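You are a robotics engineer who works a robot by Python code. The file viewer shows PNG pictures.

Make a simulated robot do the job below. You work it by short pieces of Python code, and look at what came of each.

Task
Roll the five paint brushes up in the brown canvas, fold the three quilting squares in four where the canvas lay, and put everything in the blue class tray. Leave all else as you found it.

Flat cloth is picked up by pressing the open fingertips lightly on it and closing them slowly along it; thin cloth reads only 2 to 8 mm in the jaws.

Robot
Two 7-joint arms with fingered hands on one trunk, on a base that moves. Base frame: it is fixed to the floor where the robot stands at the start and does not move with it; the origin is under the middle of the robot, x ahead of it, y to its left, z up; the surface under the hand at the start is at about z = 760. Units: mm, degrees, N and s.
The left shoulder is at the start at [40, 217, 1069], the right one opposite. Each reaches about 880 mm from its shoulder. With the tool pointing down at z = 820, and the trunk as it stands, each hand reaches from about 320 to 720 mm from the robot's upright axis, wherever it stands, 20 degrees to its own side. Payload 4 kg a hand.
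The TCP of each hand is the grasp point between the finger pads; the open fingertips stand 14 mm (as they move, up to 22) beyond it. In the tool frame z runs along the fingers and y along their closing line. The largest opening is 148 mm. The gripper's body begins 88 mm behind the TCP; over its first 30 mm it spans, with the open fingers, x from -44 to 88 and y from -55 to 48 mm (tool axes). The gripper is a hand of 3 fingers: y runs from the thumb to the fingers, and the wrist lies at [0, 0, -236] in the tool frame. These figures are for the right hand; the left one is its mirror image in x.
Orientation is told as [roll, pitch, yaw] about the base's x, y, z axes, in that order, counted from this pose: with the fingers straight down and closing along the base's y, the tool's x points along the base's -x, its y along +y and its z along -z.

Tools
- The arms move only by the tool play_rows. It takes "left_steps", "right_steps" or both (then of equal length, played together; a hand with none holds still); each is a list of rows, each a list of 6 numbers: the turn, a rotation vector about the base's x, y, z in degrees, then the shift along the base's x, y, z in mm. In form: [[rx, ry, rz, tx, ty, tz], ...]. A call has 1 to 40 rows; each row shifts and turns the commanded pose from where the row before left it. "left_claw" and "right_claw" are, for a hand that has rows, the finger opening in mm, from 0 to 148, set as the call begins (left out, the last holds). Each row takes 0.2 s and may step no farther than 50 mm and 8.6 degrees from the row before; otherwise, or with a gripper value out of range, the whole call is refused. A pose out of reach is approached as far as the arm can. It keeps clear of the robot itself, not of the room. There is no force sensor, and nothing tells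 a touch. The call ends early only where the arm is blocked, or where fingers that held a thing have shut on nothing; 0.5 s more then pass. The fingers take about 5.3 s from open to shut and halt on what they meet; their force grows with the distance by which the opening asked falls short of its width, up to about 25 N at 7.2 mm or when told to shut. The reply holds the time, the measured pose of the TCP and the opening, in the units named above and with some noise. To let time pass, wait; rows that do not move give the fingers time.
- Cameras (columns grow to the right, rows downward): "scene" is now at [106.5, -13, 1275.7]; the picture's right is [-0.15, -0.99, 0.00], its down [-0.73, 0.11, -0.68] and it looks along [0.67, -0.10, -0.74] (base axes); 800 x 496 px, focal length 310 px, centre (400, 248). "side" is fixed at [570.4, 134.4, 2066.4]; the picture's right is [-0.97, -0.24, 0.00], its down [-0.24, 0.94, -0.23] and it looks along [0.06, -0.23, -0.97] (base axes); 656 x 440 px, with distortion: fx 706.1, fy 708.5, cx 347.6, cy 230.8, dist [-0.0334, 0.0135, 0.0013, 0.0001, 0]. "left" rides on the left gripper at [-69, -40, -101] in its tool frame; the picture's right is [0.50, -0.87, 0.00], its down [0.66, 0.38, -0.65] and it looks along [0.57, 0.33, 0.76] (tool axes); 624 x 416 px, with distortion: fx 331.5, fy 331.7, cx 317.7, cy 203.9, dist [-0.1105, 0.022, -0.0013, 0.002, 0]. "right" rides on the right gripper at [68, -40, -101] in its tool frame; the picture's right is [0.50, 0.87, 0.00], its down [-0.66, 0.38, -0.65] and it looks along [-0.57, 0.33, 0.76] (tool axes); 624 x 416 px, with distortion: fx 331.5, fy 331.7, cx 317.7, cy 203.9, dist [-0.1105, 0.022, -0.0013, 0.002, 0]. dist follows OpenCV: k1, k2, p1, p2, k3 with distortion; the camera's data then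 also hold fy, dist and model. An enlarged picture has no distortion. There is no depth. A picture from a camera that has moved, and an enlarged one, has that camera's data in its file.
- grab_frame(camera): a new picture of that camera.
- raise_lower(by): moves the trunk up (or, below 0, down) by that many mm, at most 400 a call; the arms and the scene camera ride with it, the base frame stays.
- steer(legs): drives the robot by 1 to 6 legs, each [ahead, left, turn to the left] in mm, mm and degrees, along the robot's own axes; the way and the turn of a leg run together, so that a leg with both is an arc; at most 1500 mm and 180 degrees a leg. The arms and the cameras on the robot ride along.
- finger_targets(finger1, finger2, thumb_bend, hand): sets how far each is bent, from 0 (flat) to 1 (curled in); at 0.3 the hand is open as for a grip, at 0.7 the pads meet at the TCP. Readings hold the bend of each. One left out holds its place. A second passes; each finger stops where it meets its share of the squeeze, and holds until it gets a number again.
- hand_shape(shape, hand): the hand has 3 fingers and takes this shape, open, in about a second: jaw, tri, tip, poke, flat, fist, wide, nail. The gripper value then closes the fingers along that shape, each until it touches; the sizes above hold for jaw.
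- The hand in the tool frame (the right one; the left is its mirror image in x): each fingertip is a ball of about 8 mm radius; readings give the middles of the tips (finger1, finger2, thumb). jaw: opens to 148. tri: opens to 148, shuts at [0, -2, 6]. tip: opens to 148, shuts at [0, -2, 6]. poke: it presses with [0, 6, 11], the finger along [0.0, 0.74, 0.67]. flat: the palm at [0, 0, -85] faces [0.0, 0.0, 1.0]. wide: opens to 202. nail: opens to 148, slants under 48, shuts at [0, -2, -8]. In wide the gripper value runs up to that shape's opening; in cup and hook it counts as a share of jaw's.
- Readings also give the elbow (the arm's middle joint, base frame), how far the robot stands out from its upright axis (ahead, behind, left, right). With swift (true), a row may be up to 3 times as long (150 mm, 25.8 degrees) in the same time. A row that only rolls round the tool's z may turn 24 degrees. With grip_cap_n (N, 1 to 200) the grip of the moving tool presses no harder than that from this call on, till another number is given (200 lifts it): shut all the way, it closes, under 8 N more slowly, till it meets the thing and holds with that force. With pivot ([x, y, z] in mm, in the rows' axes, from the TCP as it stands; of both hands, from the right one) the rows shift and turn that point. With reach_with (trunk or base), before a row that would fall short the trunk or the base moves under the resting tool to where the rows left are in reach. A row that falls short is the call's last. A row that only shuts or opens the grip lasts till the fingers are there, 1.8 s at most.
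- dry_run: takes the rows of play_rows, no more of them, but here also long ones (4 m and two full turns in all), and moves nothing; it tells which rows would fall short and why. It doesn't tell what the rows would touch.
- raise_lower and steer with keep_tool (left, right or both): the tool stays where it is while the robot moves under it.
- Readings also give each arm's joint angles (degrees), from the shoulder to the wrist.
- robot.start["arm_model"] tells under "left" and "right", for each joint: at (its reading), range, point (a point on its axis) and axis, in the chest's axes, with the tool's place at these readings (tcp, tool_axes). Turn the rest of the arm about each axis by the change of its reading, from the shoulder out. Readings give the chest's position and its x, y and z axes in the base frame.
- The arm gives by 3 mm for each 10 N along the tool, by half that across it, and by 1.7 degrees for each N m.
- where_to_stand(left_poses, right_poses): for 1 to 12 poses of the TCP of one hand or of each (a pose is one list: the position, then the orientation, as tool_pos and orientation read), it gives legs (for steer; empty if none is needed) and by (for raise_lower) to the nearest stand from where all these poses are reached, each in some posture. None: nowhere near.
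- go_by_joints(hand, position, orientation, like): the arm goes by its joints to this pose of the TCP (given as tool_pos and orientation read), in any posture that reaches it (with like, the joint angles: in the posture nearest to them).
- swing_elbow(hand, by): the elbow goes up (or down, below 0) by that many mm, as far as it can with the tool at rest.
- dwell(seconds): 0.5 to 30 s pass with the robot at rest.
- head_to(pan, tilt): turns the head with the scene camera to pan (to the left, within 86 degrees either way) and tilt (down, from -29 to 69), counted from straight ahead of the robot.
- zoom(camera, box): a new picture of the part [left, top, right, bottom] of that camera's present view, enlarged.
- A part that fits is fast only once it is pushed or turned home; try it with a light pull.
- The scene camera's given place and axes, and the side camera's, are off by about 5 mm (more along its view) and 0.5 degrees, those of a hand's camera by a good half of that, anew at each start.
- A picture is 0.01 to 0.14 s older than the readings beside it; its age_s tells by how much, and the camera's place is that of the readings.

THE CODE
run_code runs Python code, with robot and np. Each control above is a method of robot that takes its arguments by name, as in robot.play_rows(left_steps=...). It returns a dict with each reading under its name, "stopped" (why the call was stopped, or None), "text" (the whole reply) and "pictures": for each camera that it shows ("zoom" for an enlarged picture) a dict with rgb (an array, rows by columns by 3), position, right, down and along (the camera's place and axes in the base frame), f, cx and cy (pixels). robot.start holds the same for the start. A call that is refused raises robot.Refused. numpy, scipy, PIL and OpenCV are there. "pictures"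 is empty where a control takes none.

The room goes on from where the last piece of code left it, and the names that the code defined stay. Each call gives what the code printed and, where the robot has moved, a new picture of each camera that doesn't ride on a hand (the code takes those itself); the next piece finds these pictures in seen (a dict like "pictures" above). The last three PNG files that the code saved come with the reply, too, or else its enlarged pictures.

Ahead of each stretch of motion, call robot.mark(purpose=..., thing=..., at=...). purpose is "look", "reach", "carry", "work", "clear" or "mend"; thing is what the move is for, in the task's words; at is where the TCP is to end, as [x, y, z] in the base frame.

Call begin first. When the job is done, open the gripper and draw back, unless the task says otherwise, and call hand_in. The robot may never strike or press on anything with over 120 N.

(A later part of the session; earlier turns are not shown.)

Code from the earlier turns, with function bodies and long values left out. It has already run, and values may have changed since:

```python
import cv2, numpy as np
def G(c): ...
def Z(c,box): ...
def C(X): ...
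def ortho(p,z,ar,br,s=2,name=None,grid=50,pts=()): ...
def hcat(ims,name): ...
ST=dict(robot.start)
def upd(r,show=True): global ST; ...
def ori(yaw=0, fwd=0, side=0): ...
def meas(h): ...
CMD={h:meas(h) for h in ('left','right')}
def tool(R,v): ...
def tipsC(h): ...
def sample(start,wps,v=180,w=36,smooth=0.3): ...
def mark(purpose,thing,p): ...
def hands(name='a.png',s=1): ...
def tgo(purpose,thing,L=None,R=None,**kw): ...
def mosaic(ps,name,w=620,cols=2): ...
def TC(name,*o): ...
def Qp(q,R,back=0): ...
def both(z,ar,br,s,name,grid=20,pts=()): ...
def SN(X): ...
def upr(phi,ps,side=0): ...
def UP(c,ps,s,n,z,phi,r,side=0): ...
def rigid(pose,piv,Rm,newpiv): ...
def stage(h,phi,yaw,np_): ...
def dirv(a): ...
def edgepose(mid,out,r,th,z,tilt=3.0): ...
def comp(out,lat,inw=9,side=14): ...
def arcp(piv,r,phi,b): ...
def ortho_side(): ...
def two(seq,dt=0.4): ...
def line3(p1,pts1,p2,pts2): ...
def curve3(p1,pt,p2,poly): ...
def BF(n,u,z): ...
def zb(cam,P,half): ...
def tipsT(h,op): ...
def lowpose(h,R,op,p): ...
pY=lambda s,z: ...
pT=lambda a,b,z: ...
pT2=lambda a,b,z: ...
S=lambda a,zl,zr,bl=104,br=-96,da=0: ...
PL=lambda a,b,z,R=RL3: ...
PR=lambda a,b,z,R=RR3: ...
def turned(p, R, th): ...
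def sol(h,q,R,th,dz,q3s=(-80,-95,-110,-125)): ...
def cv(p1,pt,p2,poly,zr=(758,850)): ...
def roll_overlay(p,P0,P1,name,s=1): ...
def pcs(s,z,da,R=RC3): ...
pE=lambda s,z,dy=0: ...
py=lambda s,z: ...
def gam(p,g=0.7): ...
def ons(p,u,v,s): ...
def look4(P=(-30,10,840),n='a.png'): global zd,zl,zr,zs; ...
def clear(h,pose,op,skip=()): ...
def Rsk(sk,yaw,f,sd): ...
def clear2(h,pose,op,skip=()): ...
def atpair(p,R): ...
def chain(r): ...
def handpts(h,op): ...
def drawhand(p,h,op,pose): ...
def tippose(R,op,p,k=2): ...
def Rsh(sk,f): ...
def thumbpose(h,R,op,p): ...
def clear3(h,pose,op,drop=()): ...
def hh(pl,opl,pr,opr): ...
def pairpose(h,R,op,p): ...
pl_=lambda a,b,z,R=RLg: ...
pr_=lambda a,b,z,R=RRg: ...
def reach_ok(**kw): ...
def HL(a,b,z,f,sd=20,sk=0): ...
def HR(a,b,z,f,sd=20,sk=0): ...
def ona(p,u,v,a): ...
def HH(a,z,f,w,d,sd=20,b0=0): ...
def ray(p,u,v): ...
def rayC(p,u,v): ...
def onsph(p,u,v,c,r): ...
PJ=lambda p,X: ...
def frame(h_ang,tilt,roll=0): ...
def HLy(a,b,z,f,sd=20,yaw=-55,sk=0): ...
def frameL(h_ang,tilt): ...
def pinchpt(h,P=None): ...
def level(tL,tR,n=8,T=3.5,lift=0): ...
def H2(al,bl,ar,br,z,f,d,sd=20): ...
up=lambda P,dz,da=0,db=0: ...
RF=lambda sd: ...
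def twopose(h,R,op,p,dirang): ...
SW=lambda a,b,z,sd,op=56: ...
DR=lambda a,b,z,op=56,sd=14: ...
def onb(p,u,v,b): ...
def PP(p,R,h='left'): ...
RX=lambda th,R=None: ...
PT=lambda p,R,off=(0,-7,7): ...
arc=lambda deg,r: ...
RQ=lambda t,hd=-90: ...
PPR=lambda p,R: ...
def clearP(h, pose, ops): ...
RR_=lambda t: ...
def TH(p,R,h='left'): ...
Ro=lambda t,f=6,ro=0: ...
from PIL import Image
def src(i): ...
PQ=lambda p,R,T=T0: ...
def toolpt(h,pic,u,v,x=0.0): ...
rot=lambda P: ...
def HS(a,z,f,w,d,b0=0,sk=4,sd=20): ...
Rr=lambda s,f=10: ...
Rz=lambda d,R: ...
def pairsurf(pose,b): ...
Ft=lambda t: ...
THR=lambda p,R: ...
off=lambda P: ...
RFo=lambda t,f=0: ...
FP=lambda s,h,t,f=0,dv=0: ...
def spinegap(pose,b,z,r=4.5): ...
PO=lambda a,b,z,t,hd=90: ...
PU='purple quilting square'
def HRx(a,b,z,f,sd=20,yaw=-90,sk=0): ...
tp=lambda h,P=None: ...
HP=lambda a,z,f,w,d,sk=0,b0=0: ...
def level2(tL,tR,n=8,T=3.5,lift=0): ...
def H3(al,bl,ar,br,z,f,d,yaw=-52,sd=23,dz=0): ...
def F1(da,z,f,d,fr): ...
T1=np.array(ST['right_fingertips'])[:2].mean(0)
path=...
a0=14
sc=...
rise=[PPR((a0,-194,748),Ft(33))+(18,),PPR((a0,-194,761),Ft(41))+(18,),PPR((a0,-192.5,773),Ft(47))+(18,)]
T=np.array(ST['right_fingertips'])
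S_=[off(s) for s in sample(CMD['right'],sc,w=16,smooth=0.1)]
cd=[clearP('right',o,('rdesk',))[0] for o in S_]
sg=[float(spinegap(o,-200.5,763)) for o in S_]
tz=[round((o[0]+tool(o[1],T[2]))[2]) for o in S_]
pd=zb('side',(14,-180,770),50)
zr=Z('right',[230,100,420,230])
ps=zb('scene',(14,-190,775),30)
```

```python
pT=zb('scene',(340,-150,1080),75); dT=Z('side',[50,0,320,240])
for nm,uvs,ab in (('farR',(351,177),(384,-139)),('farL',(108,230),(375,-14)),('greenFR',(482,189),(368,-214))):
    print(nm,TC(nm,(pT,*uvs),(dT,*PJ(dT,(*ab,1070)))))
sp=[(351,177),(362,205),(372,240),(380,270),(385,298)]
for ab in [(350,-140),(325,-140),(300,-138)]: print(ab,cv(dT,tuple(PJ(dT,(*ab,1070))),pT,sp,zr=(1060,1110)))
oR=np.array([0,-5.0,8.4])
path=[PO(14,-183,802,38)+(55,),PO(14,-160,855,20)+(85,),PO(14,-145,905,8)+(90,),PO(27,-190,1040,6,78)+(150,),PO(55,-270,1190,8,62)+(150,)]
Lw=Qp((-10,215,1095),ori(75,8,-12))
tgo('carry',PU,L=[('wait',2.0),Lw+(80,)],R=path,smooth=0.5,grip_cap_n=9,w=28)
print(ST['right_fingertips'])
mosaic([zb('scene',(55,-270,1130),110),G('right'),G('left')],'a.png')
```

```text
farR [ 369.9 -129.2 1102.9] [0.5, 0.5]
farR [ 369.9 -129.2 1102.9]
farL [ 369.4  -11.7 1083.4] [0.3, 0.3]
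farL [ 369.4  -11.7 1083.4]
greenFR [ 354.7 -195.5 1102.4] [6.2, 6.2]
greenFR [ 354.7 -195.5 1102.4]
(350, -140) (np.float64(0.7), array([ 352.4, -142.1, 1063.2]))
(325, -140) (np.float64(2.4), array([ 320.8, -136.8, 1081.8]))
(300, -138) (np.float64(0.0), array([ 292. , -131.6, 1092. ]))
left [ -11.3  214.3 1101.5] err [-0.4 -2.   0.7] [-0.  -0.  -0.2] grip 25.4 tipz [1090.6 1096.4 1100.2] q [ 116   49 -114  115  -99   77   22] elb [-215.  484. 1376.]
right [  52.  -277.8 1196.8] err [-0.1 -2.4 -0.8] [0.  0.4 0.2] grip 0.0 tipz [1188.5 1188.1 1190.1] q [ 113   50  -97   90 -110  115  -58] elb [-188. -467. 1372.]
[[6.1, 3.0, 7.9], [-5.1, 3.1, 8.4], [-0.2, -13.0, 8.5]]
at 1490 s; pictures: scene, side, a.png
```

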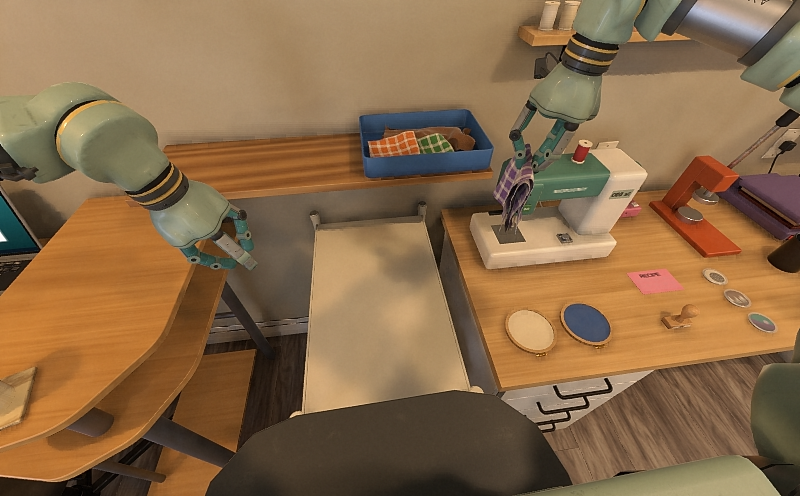

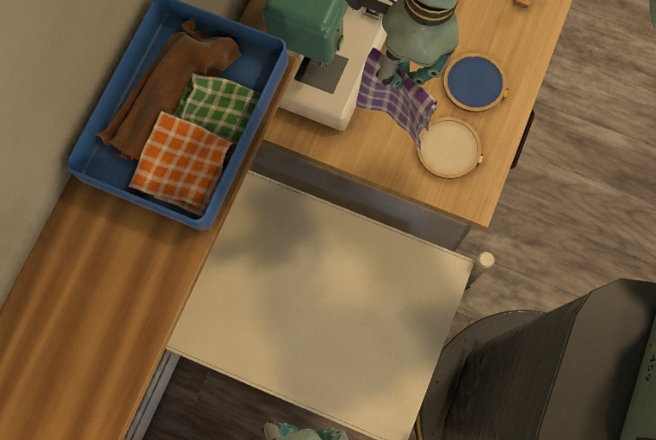

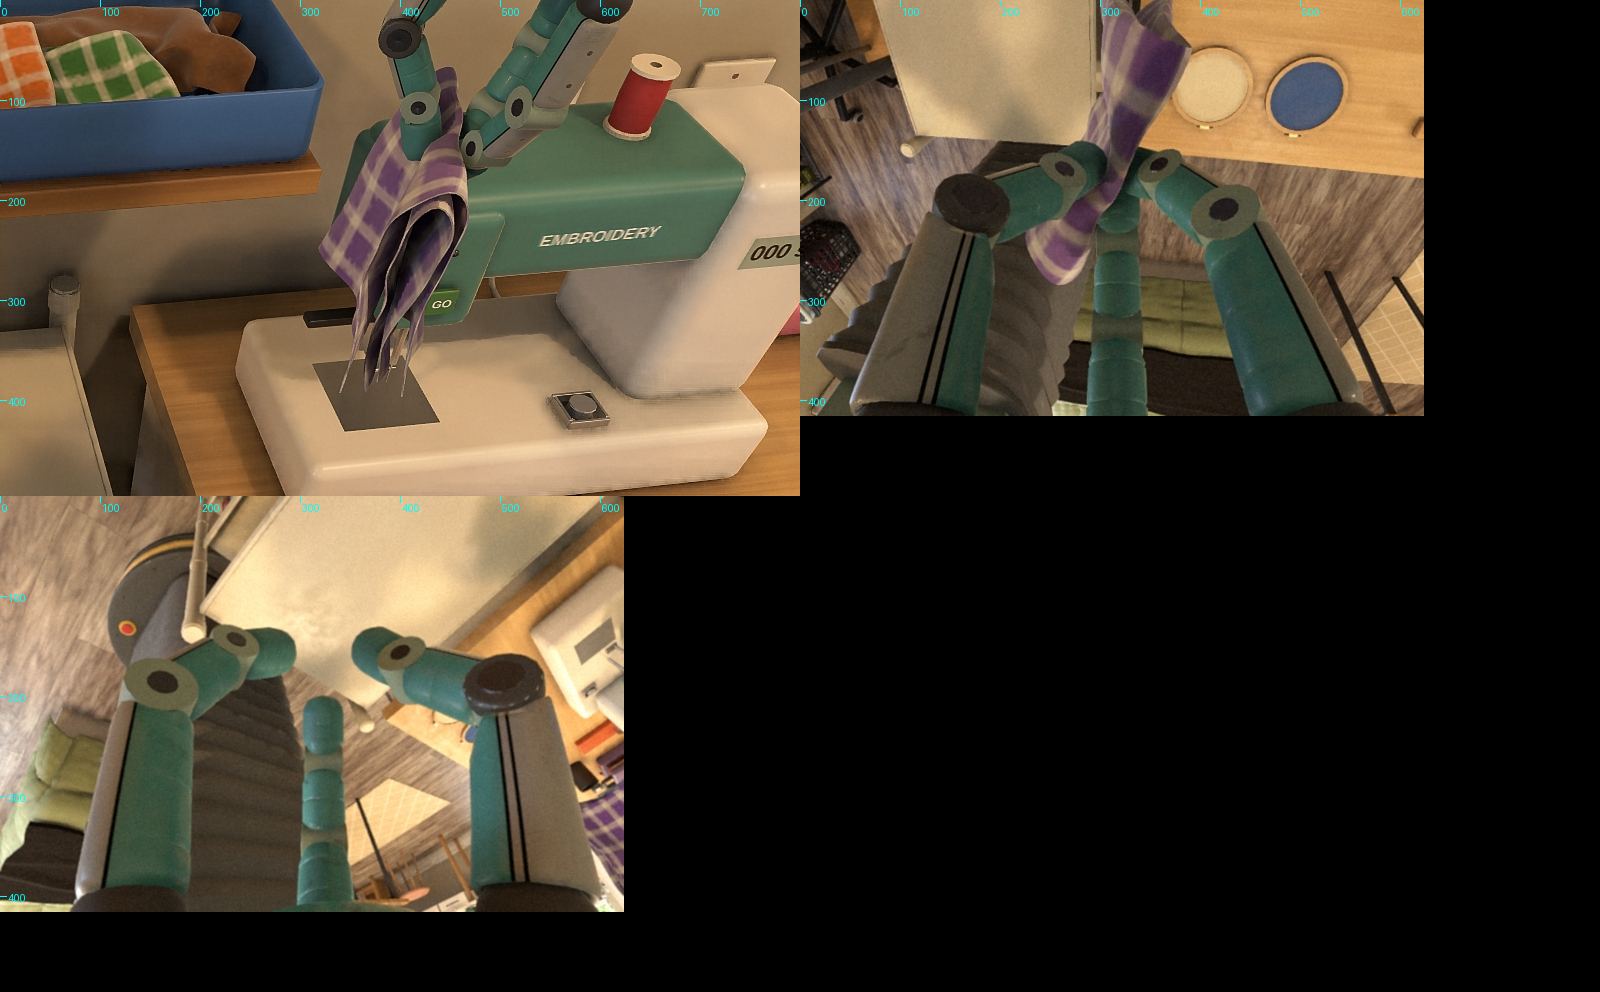

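```python
mark('carry',PU,(90,185,1195))
r=upd(robot.steer(legs=[[0,0,45]]),False); print(r['stopped'],ST['robot x, y, heading'])
for h in ('left','right'): CMD[h]=meas(h); print(h,CMD[h][0],C(ST[h+'_elbow']))
pre=[PT((230,100,1200),Ro(8,10,4),oR)+(130,),PT((307,62,1192),Ro(10,12),oR)+(80,),PT((310,54,1180),Ro(10,12),oR)+(30,)]
drag=[PT((311,0,1170),Ro(15,10,2),oR),PT((311,-52,1146),Ro(22,8,2),oR),PT((311,-92,1124),Ro(28,6,2),oR),PT((311,-117,1106),Ro(33,5,2),oR)]
print([clear3('right',p,0)[:2] for p in pre+drag],reach_ok(R=pre+drag))
tgo('carry',PU,R=pre,smooth=0.7,grip_cap_n=9,w=24)
ps=zb('scene',(305,30,1130),60); pd=zb('side',(305,30,1130),80); mosaic([G('right'),ps,pd],'a.png')
```

```text
None [119.9, 59.0, 37.0]
left [-296.4  482.6 1101.3] [-630.8  530.9 1376. ]
right [  94.   176.5 1197. ] [  57.7 -127.5 1372. ]
[(111, 'front'), (81, 'left'), (66, 'left'), (47, 'left'), (50, 'front'), (33, 'front'), (22, 'front')] True
right [ 309.    46.7 1186.4] err [ 0.5 -0.9 -0.8] [ 0.1 -0.1 -0.1] grip 0.0 tipz [1180.  1176.7 1180.4] q [ 114   59 -102   63 -119  105  -75] elb [  56. -183. 1352.]
at 1498 s; pictures: scene, side, a.png
```

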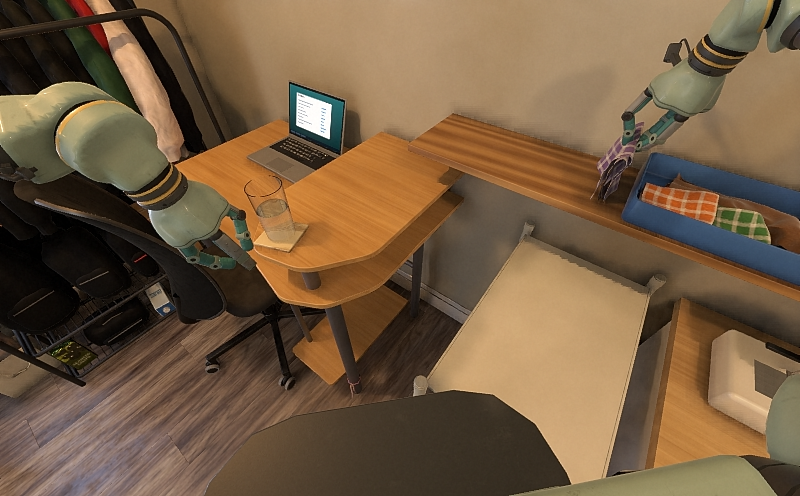

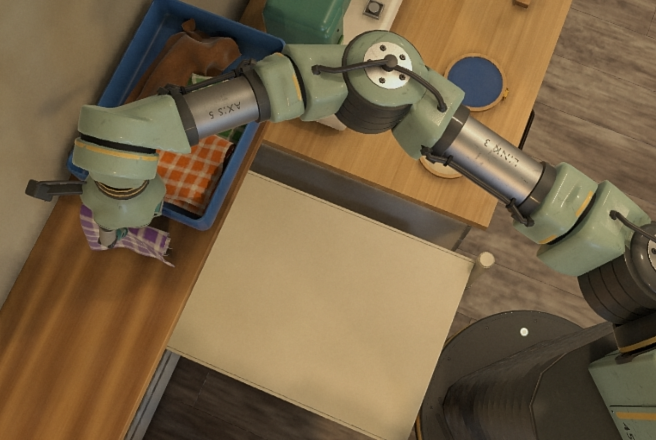

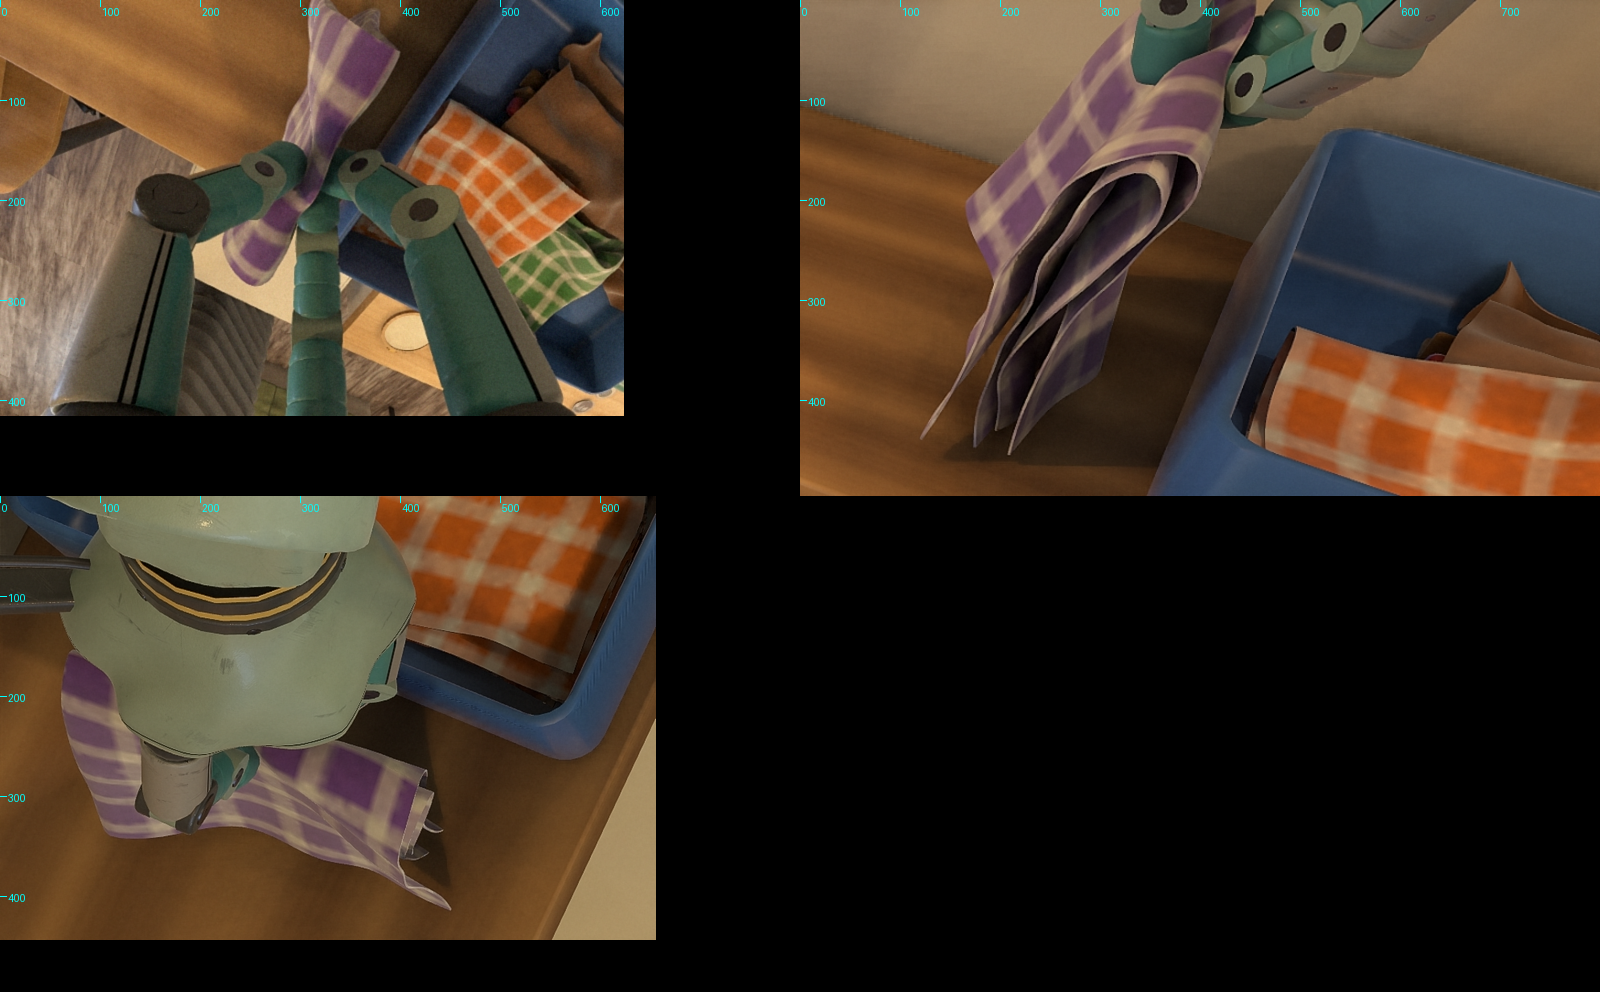

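```python
Cn=TC('near corner',(ps,121,438),(pd,451,413))
ax=float(np.clip(310+(250-Cn[0]),310,318)); print(ax)
drag=[PT((ax,0,1170),Ro(15,10,2),oR)+(60,),PT((ax,-52,1146),Ro(22,8,2),oR)+(65,),PT((ax,-92,1124),Ro(28,6,2),oR)+(60,),PT((ax,-110,1113),Ro(31,5,2),oR)+(45,)]
tgo('carry',PU,R=drag,smooth=0.4,grip_cap_n=9)
ps=zb('scene',(305,-60,1095),75); pd=zb('side',(305,-60,1095),90); mosaic([G('right'),ps,pd],'a.png')
```

```text
near corner [ 258.1   69.9 1068.2] [2.2, 2.2]
310.0
right [ 309.5 -119.8 1117. ] err [-0.2 -1.1 -0.6] [ 0.1  0.  -0.2] grip 0.0 tipz [1109.9 1107.7 1116.4] q [ 104   82  -96   56  -95   98 -104] elb [  18. -310. 1289.]
at 1504 s; pictures: scene, side, a.png
```

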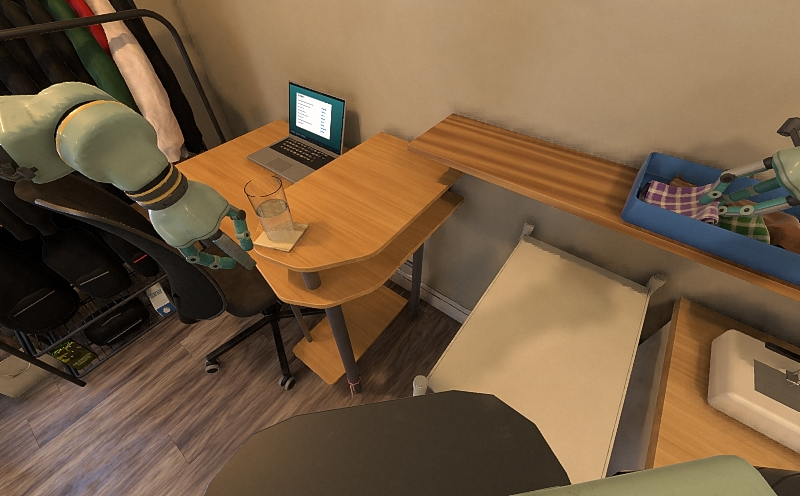

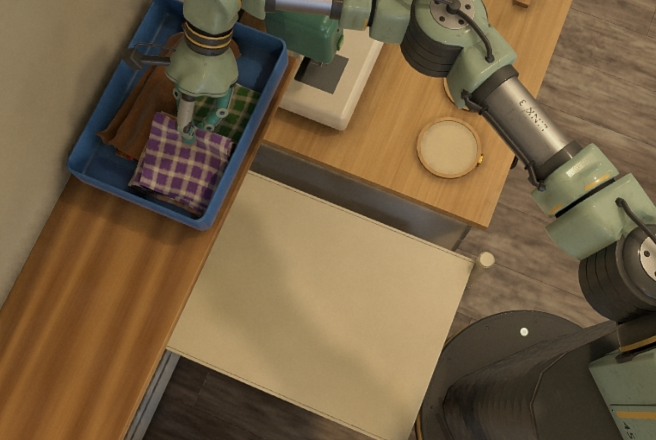

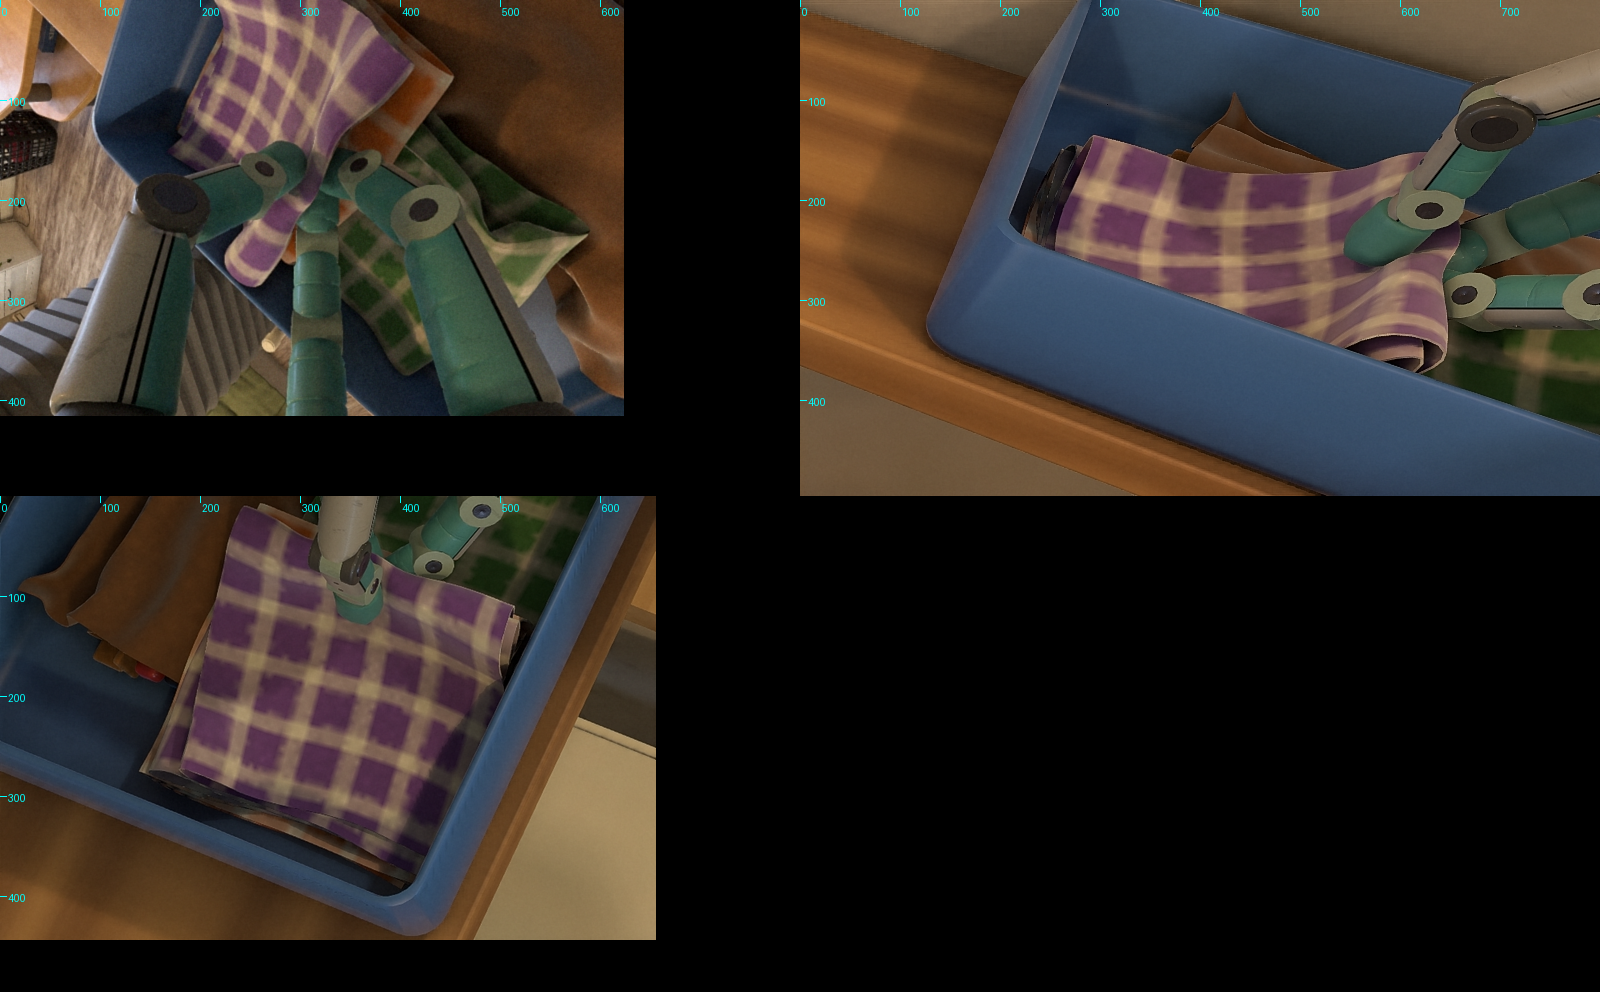

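```python
drag=[PT((314,-117,1102),Ro(33,5,2),oR)+(25,)]
out=[PT((313,-150,1103),Ro(29,5,2),oR)+(80,),PT((309,-160,1128),Ro(24,7,2),oR)+(70,),PT((280,-150,1185),Ro(22,12,0),oR)+(100,)]
print([clear3('right',p,10)[:2] for p in drag+out],reach_ok(R=drag+out))
tgo('carry',PU,R=drag,smooth=0.2,grip_cap_n=9)
mark('clear',PU,out[-1][0])
upd(robot.finger_targets(thumb_bend=0.55,hand='right'),False); print(ST['right_fingertips'])
tgo('clear',PU,R=out,smooth=0.15)
ps=zb('scene',(305,-80,1090),75); pd=zb('side',(305,-80,1090),90); mosaic([G('right'),ps,pd],'a.png')
```

```text
[(20, 'front'), (20, 'front'), (31, 'front'), (63, 'front')] True
right [ 313.8 -127.3 1105.9] err [-0.  -1.5 -0.4] [ 0.2 -0.1 -0.1] grip 0.0 tipz [1098.8 1096.7 1105.8] q [ 101   82  -96   53  -90   96 -107] elb [  18. -310. 1285.]
[[5.3, -4.5, 6.4], [-5.0, -4.1, 6.4], [-0.1, -31.8, 5.8]]
right [ 278.7 -158.2 1190.6] err [-0.1 -0.4 -0.2] [0.2 0.2 0. ] grip 17.3 tipz [1187.5 1185.3 1197.7] q [ 116   88  -90   72 -122  115  -98] elb [  -6. -344. 1291.]
at 1512 s; pictures: scene, side, a.png
```

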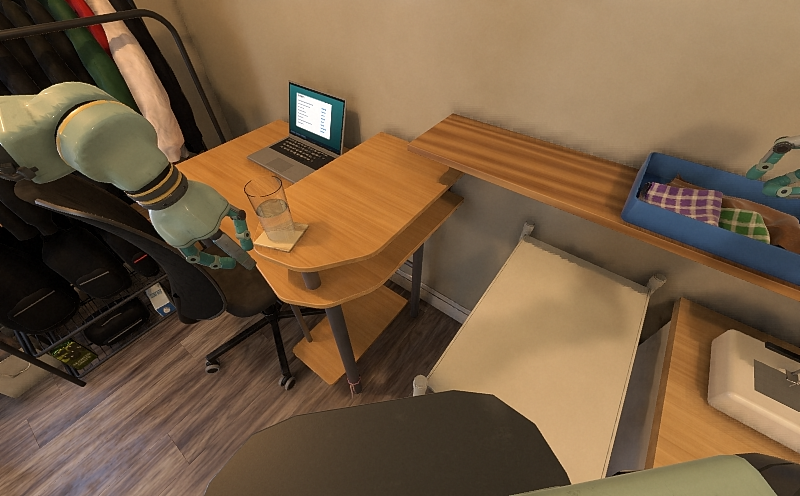

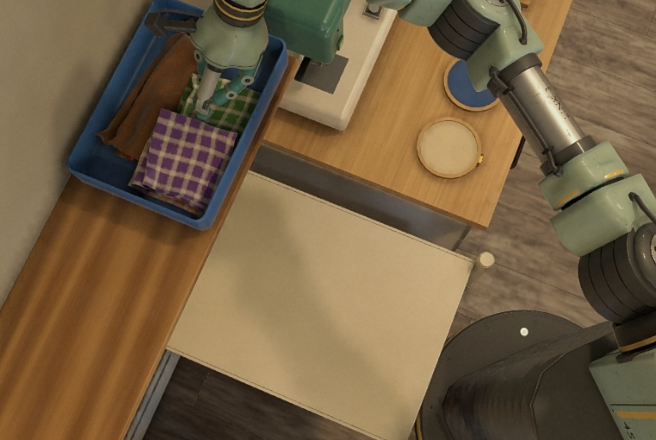

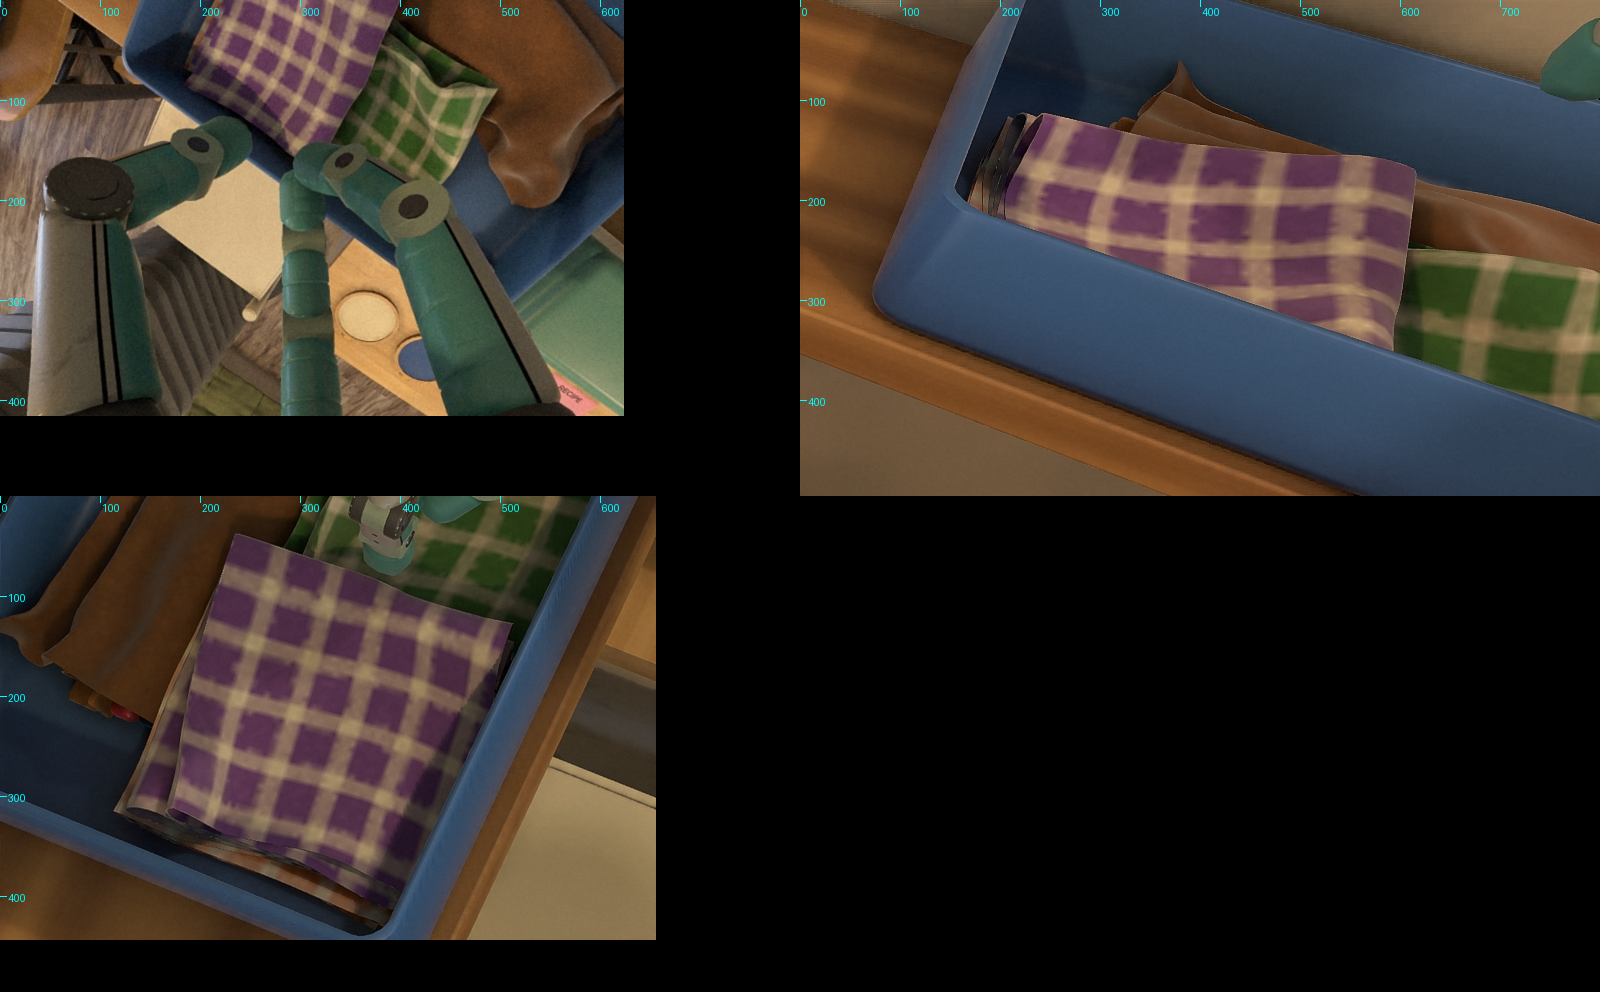

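```python
print(TC('purple far right',(ps,616,175),(pd,235,37)),TC('purple far left',(ps,243,113),(pd,170,313)))
mosaic([Z('right',[160,0,400,160]),Z('right',[330,0,560,153]),Z('right',[420,0,624,220]),Z('side',[70,90,190,190])],'a.png')
```

```text
purple far right [ 369.1 -130.5 1108.4] [1.8, 1.8]
purple far left [ 343.2  -17.8 1101.3] [1.9, 1.9]
[ 369.1 -130.5 1108.4] [ 343.2  -17.8 1101.3]
at 1512 s; pictures: a.png
```

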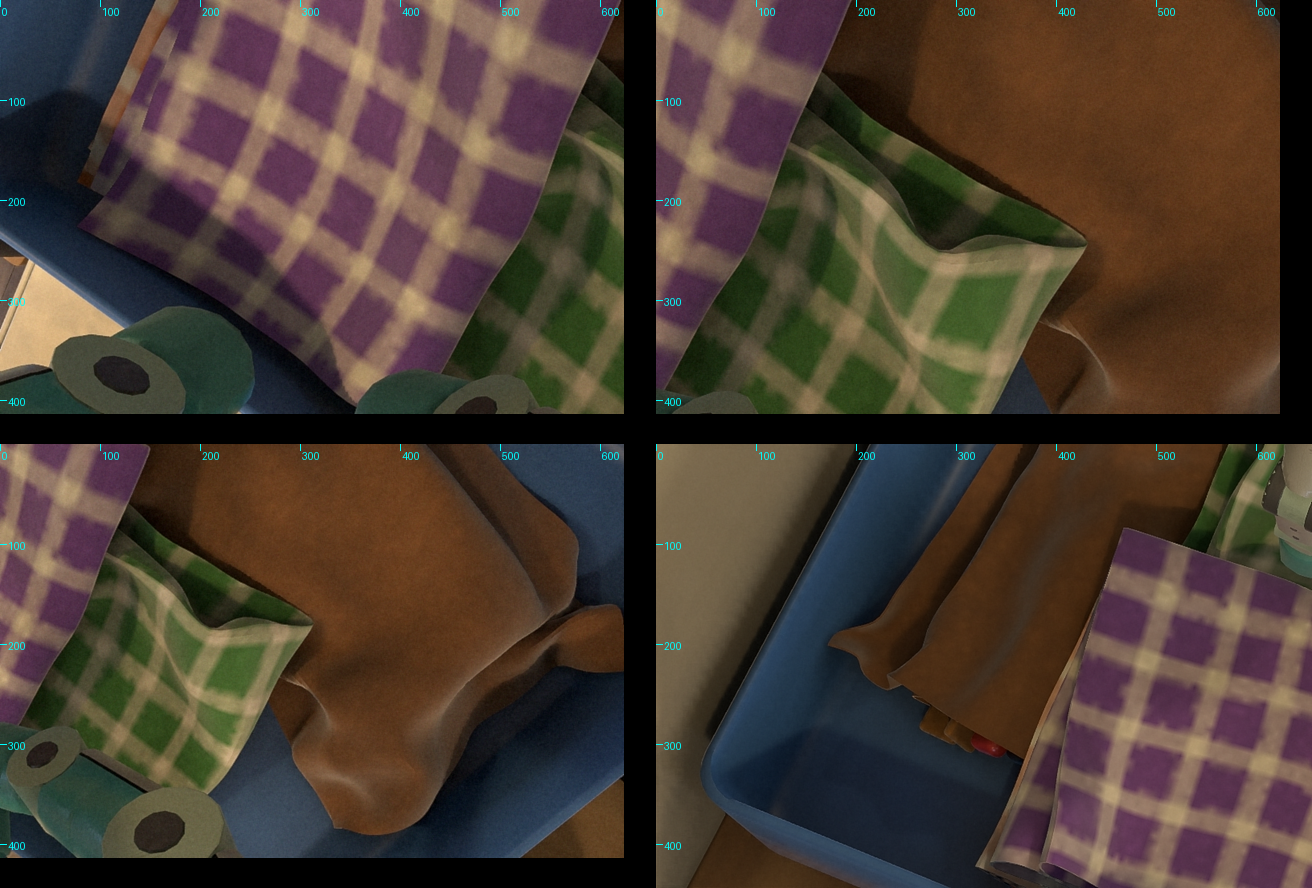

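```python
Rp=[Qp((170,-90,1205),frame(70,14,90))+(140,),Qp((0,40,1150),frame(40,6,90))+(150,)]
print(reach_ok(R=Rp))
tgo('clear','blue class tray',L=[('wait',1.5)],R=Rp,lc=70,rc=70,smooth=0.5,grip_cap_n=200)
s0=np.asarray(robot.start['pictures']['side']['rgb']).astype(np.uint8); s1=np.asarray(G('side')['rgb']).astype(np.uint8)
hcat([Image.fromarray(s0).resize((918,616)),Image.fromarray(s1).resize((918,616))],'a.png')
ortho(Z('side',[50,0,320,240]),1080,(225,470),(-310,30),3.6,grid=40).save('b.png')
hcat([Image.fromarray(np.asarray(robot.start['pictures']['scene']['rgb']).astype(np.uint8)),Image.fromarray(np.asarray(G('scene')['rgb']).astype(np.uint8))],'c.png')
```

```text
True
left [-295.5  481.7 1101.4] err [ 0.9 -0.9  0.1] [ 0.   0.1 -0. ] grip 68.8 tipz [1086.  1096.4 1103.7] q [ 116   49 -114  115  -99   76   22] elb [-630.  531. 1376.]
right [  -0.1   38.9 1155.1] err [ 0.4 -0.7 -0.9] [-0.  -0.1 -0.1] grip 69.9 tipz [1147.3 1146.7 1153.6] q [ 108   70  -85  132 -120  124   26] elb [  47. -243. 1325.]
at 1516 s; pictures: scene, side, a.png, b.png, c.png
```

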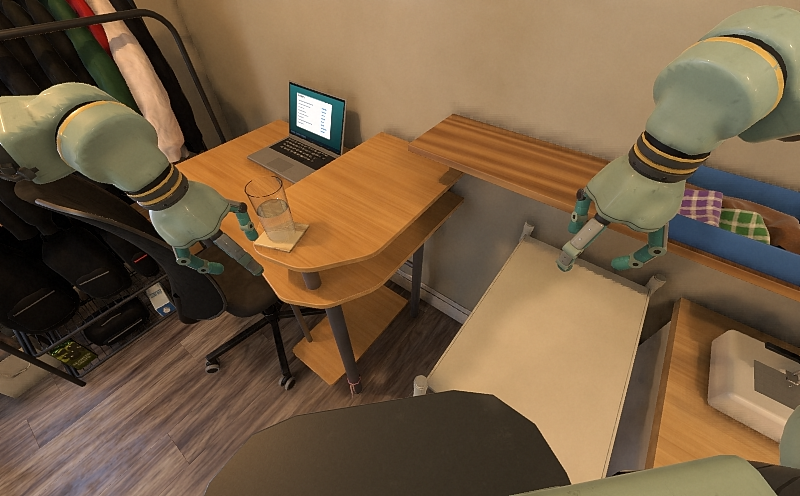

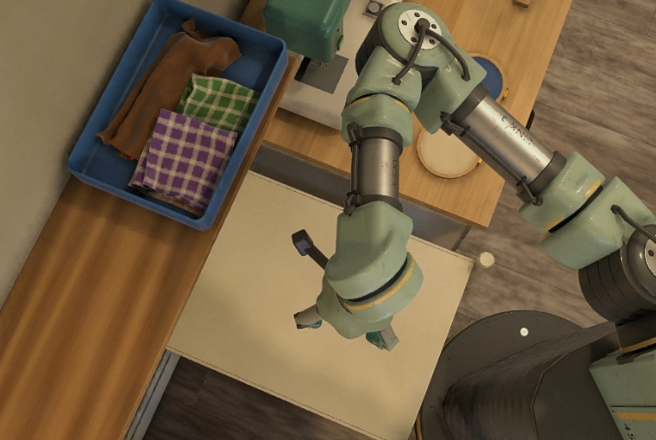

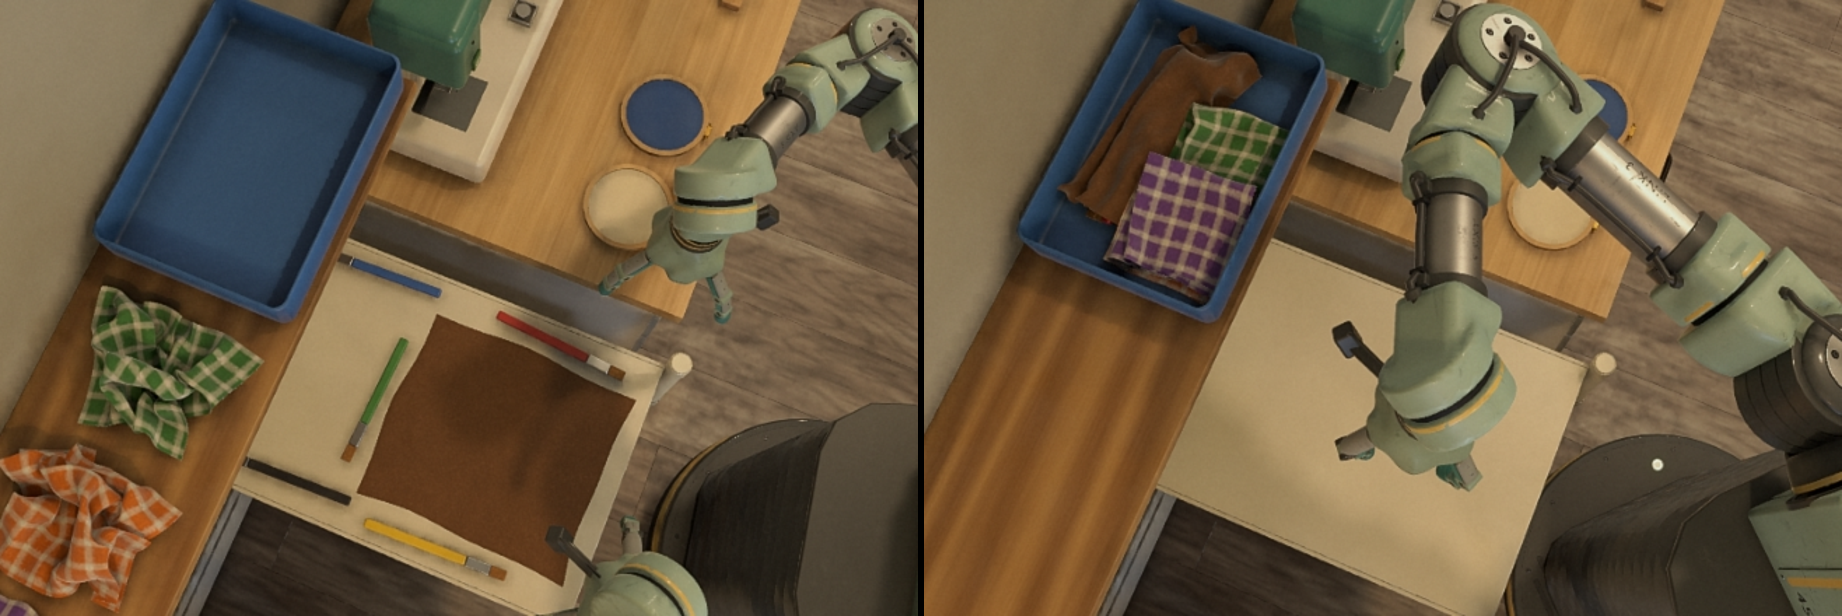

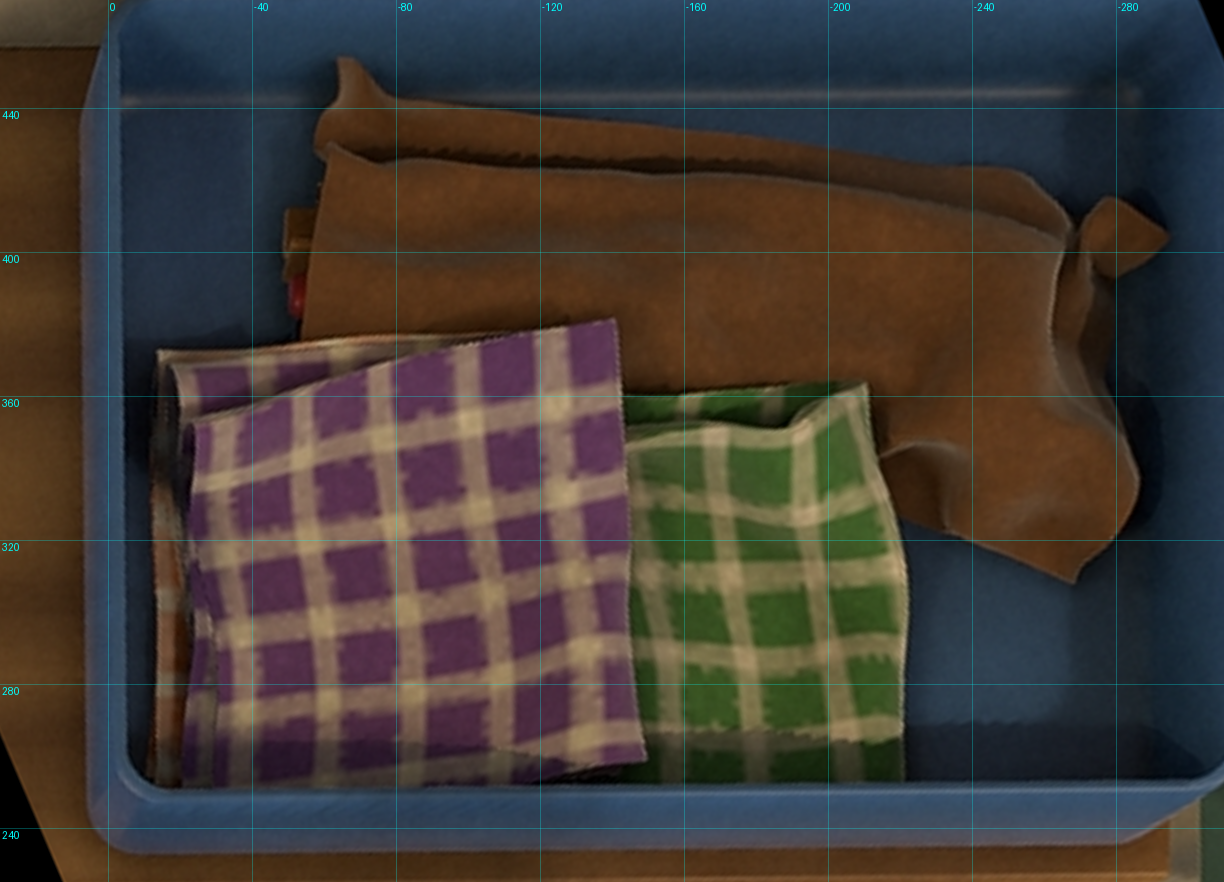

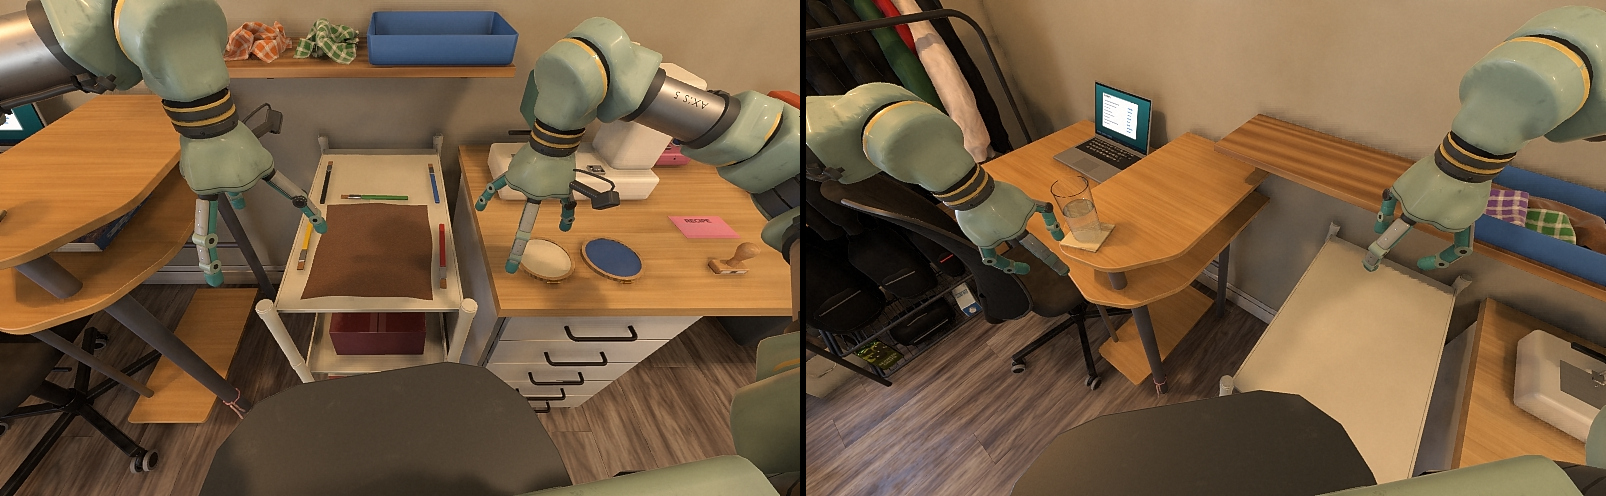

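Request:
hand_in()

```text
Handed in.
```

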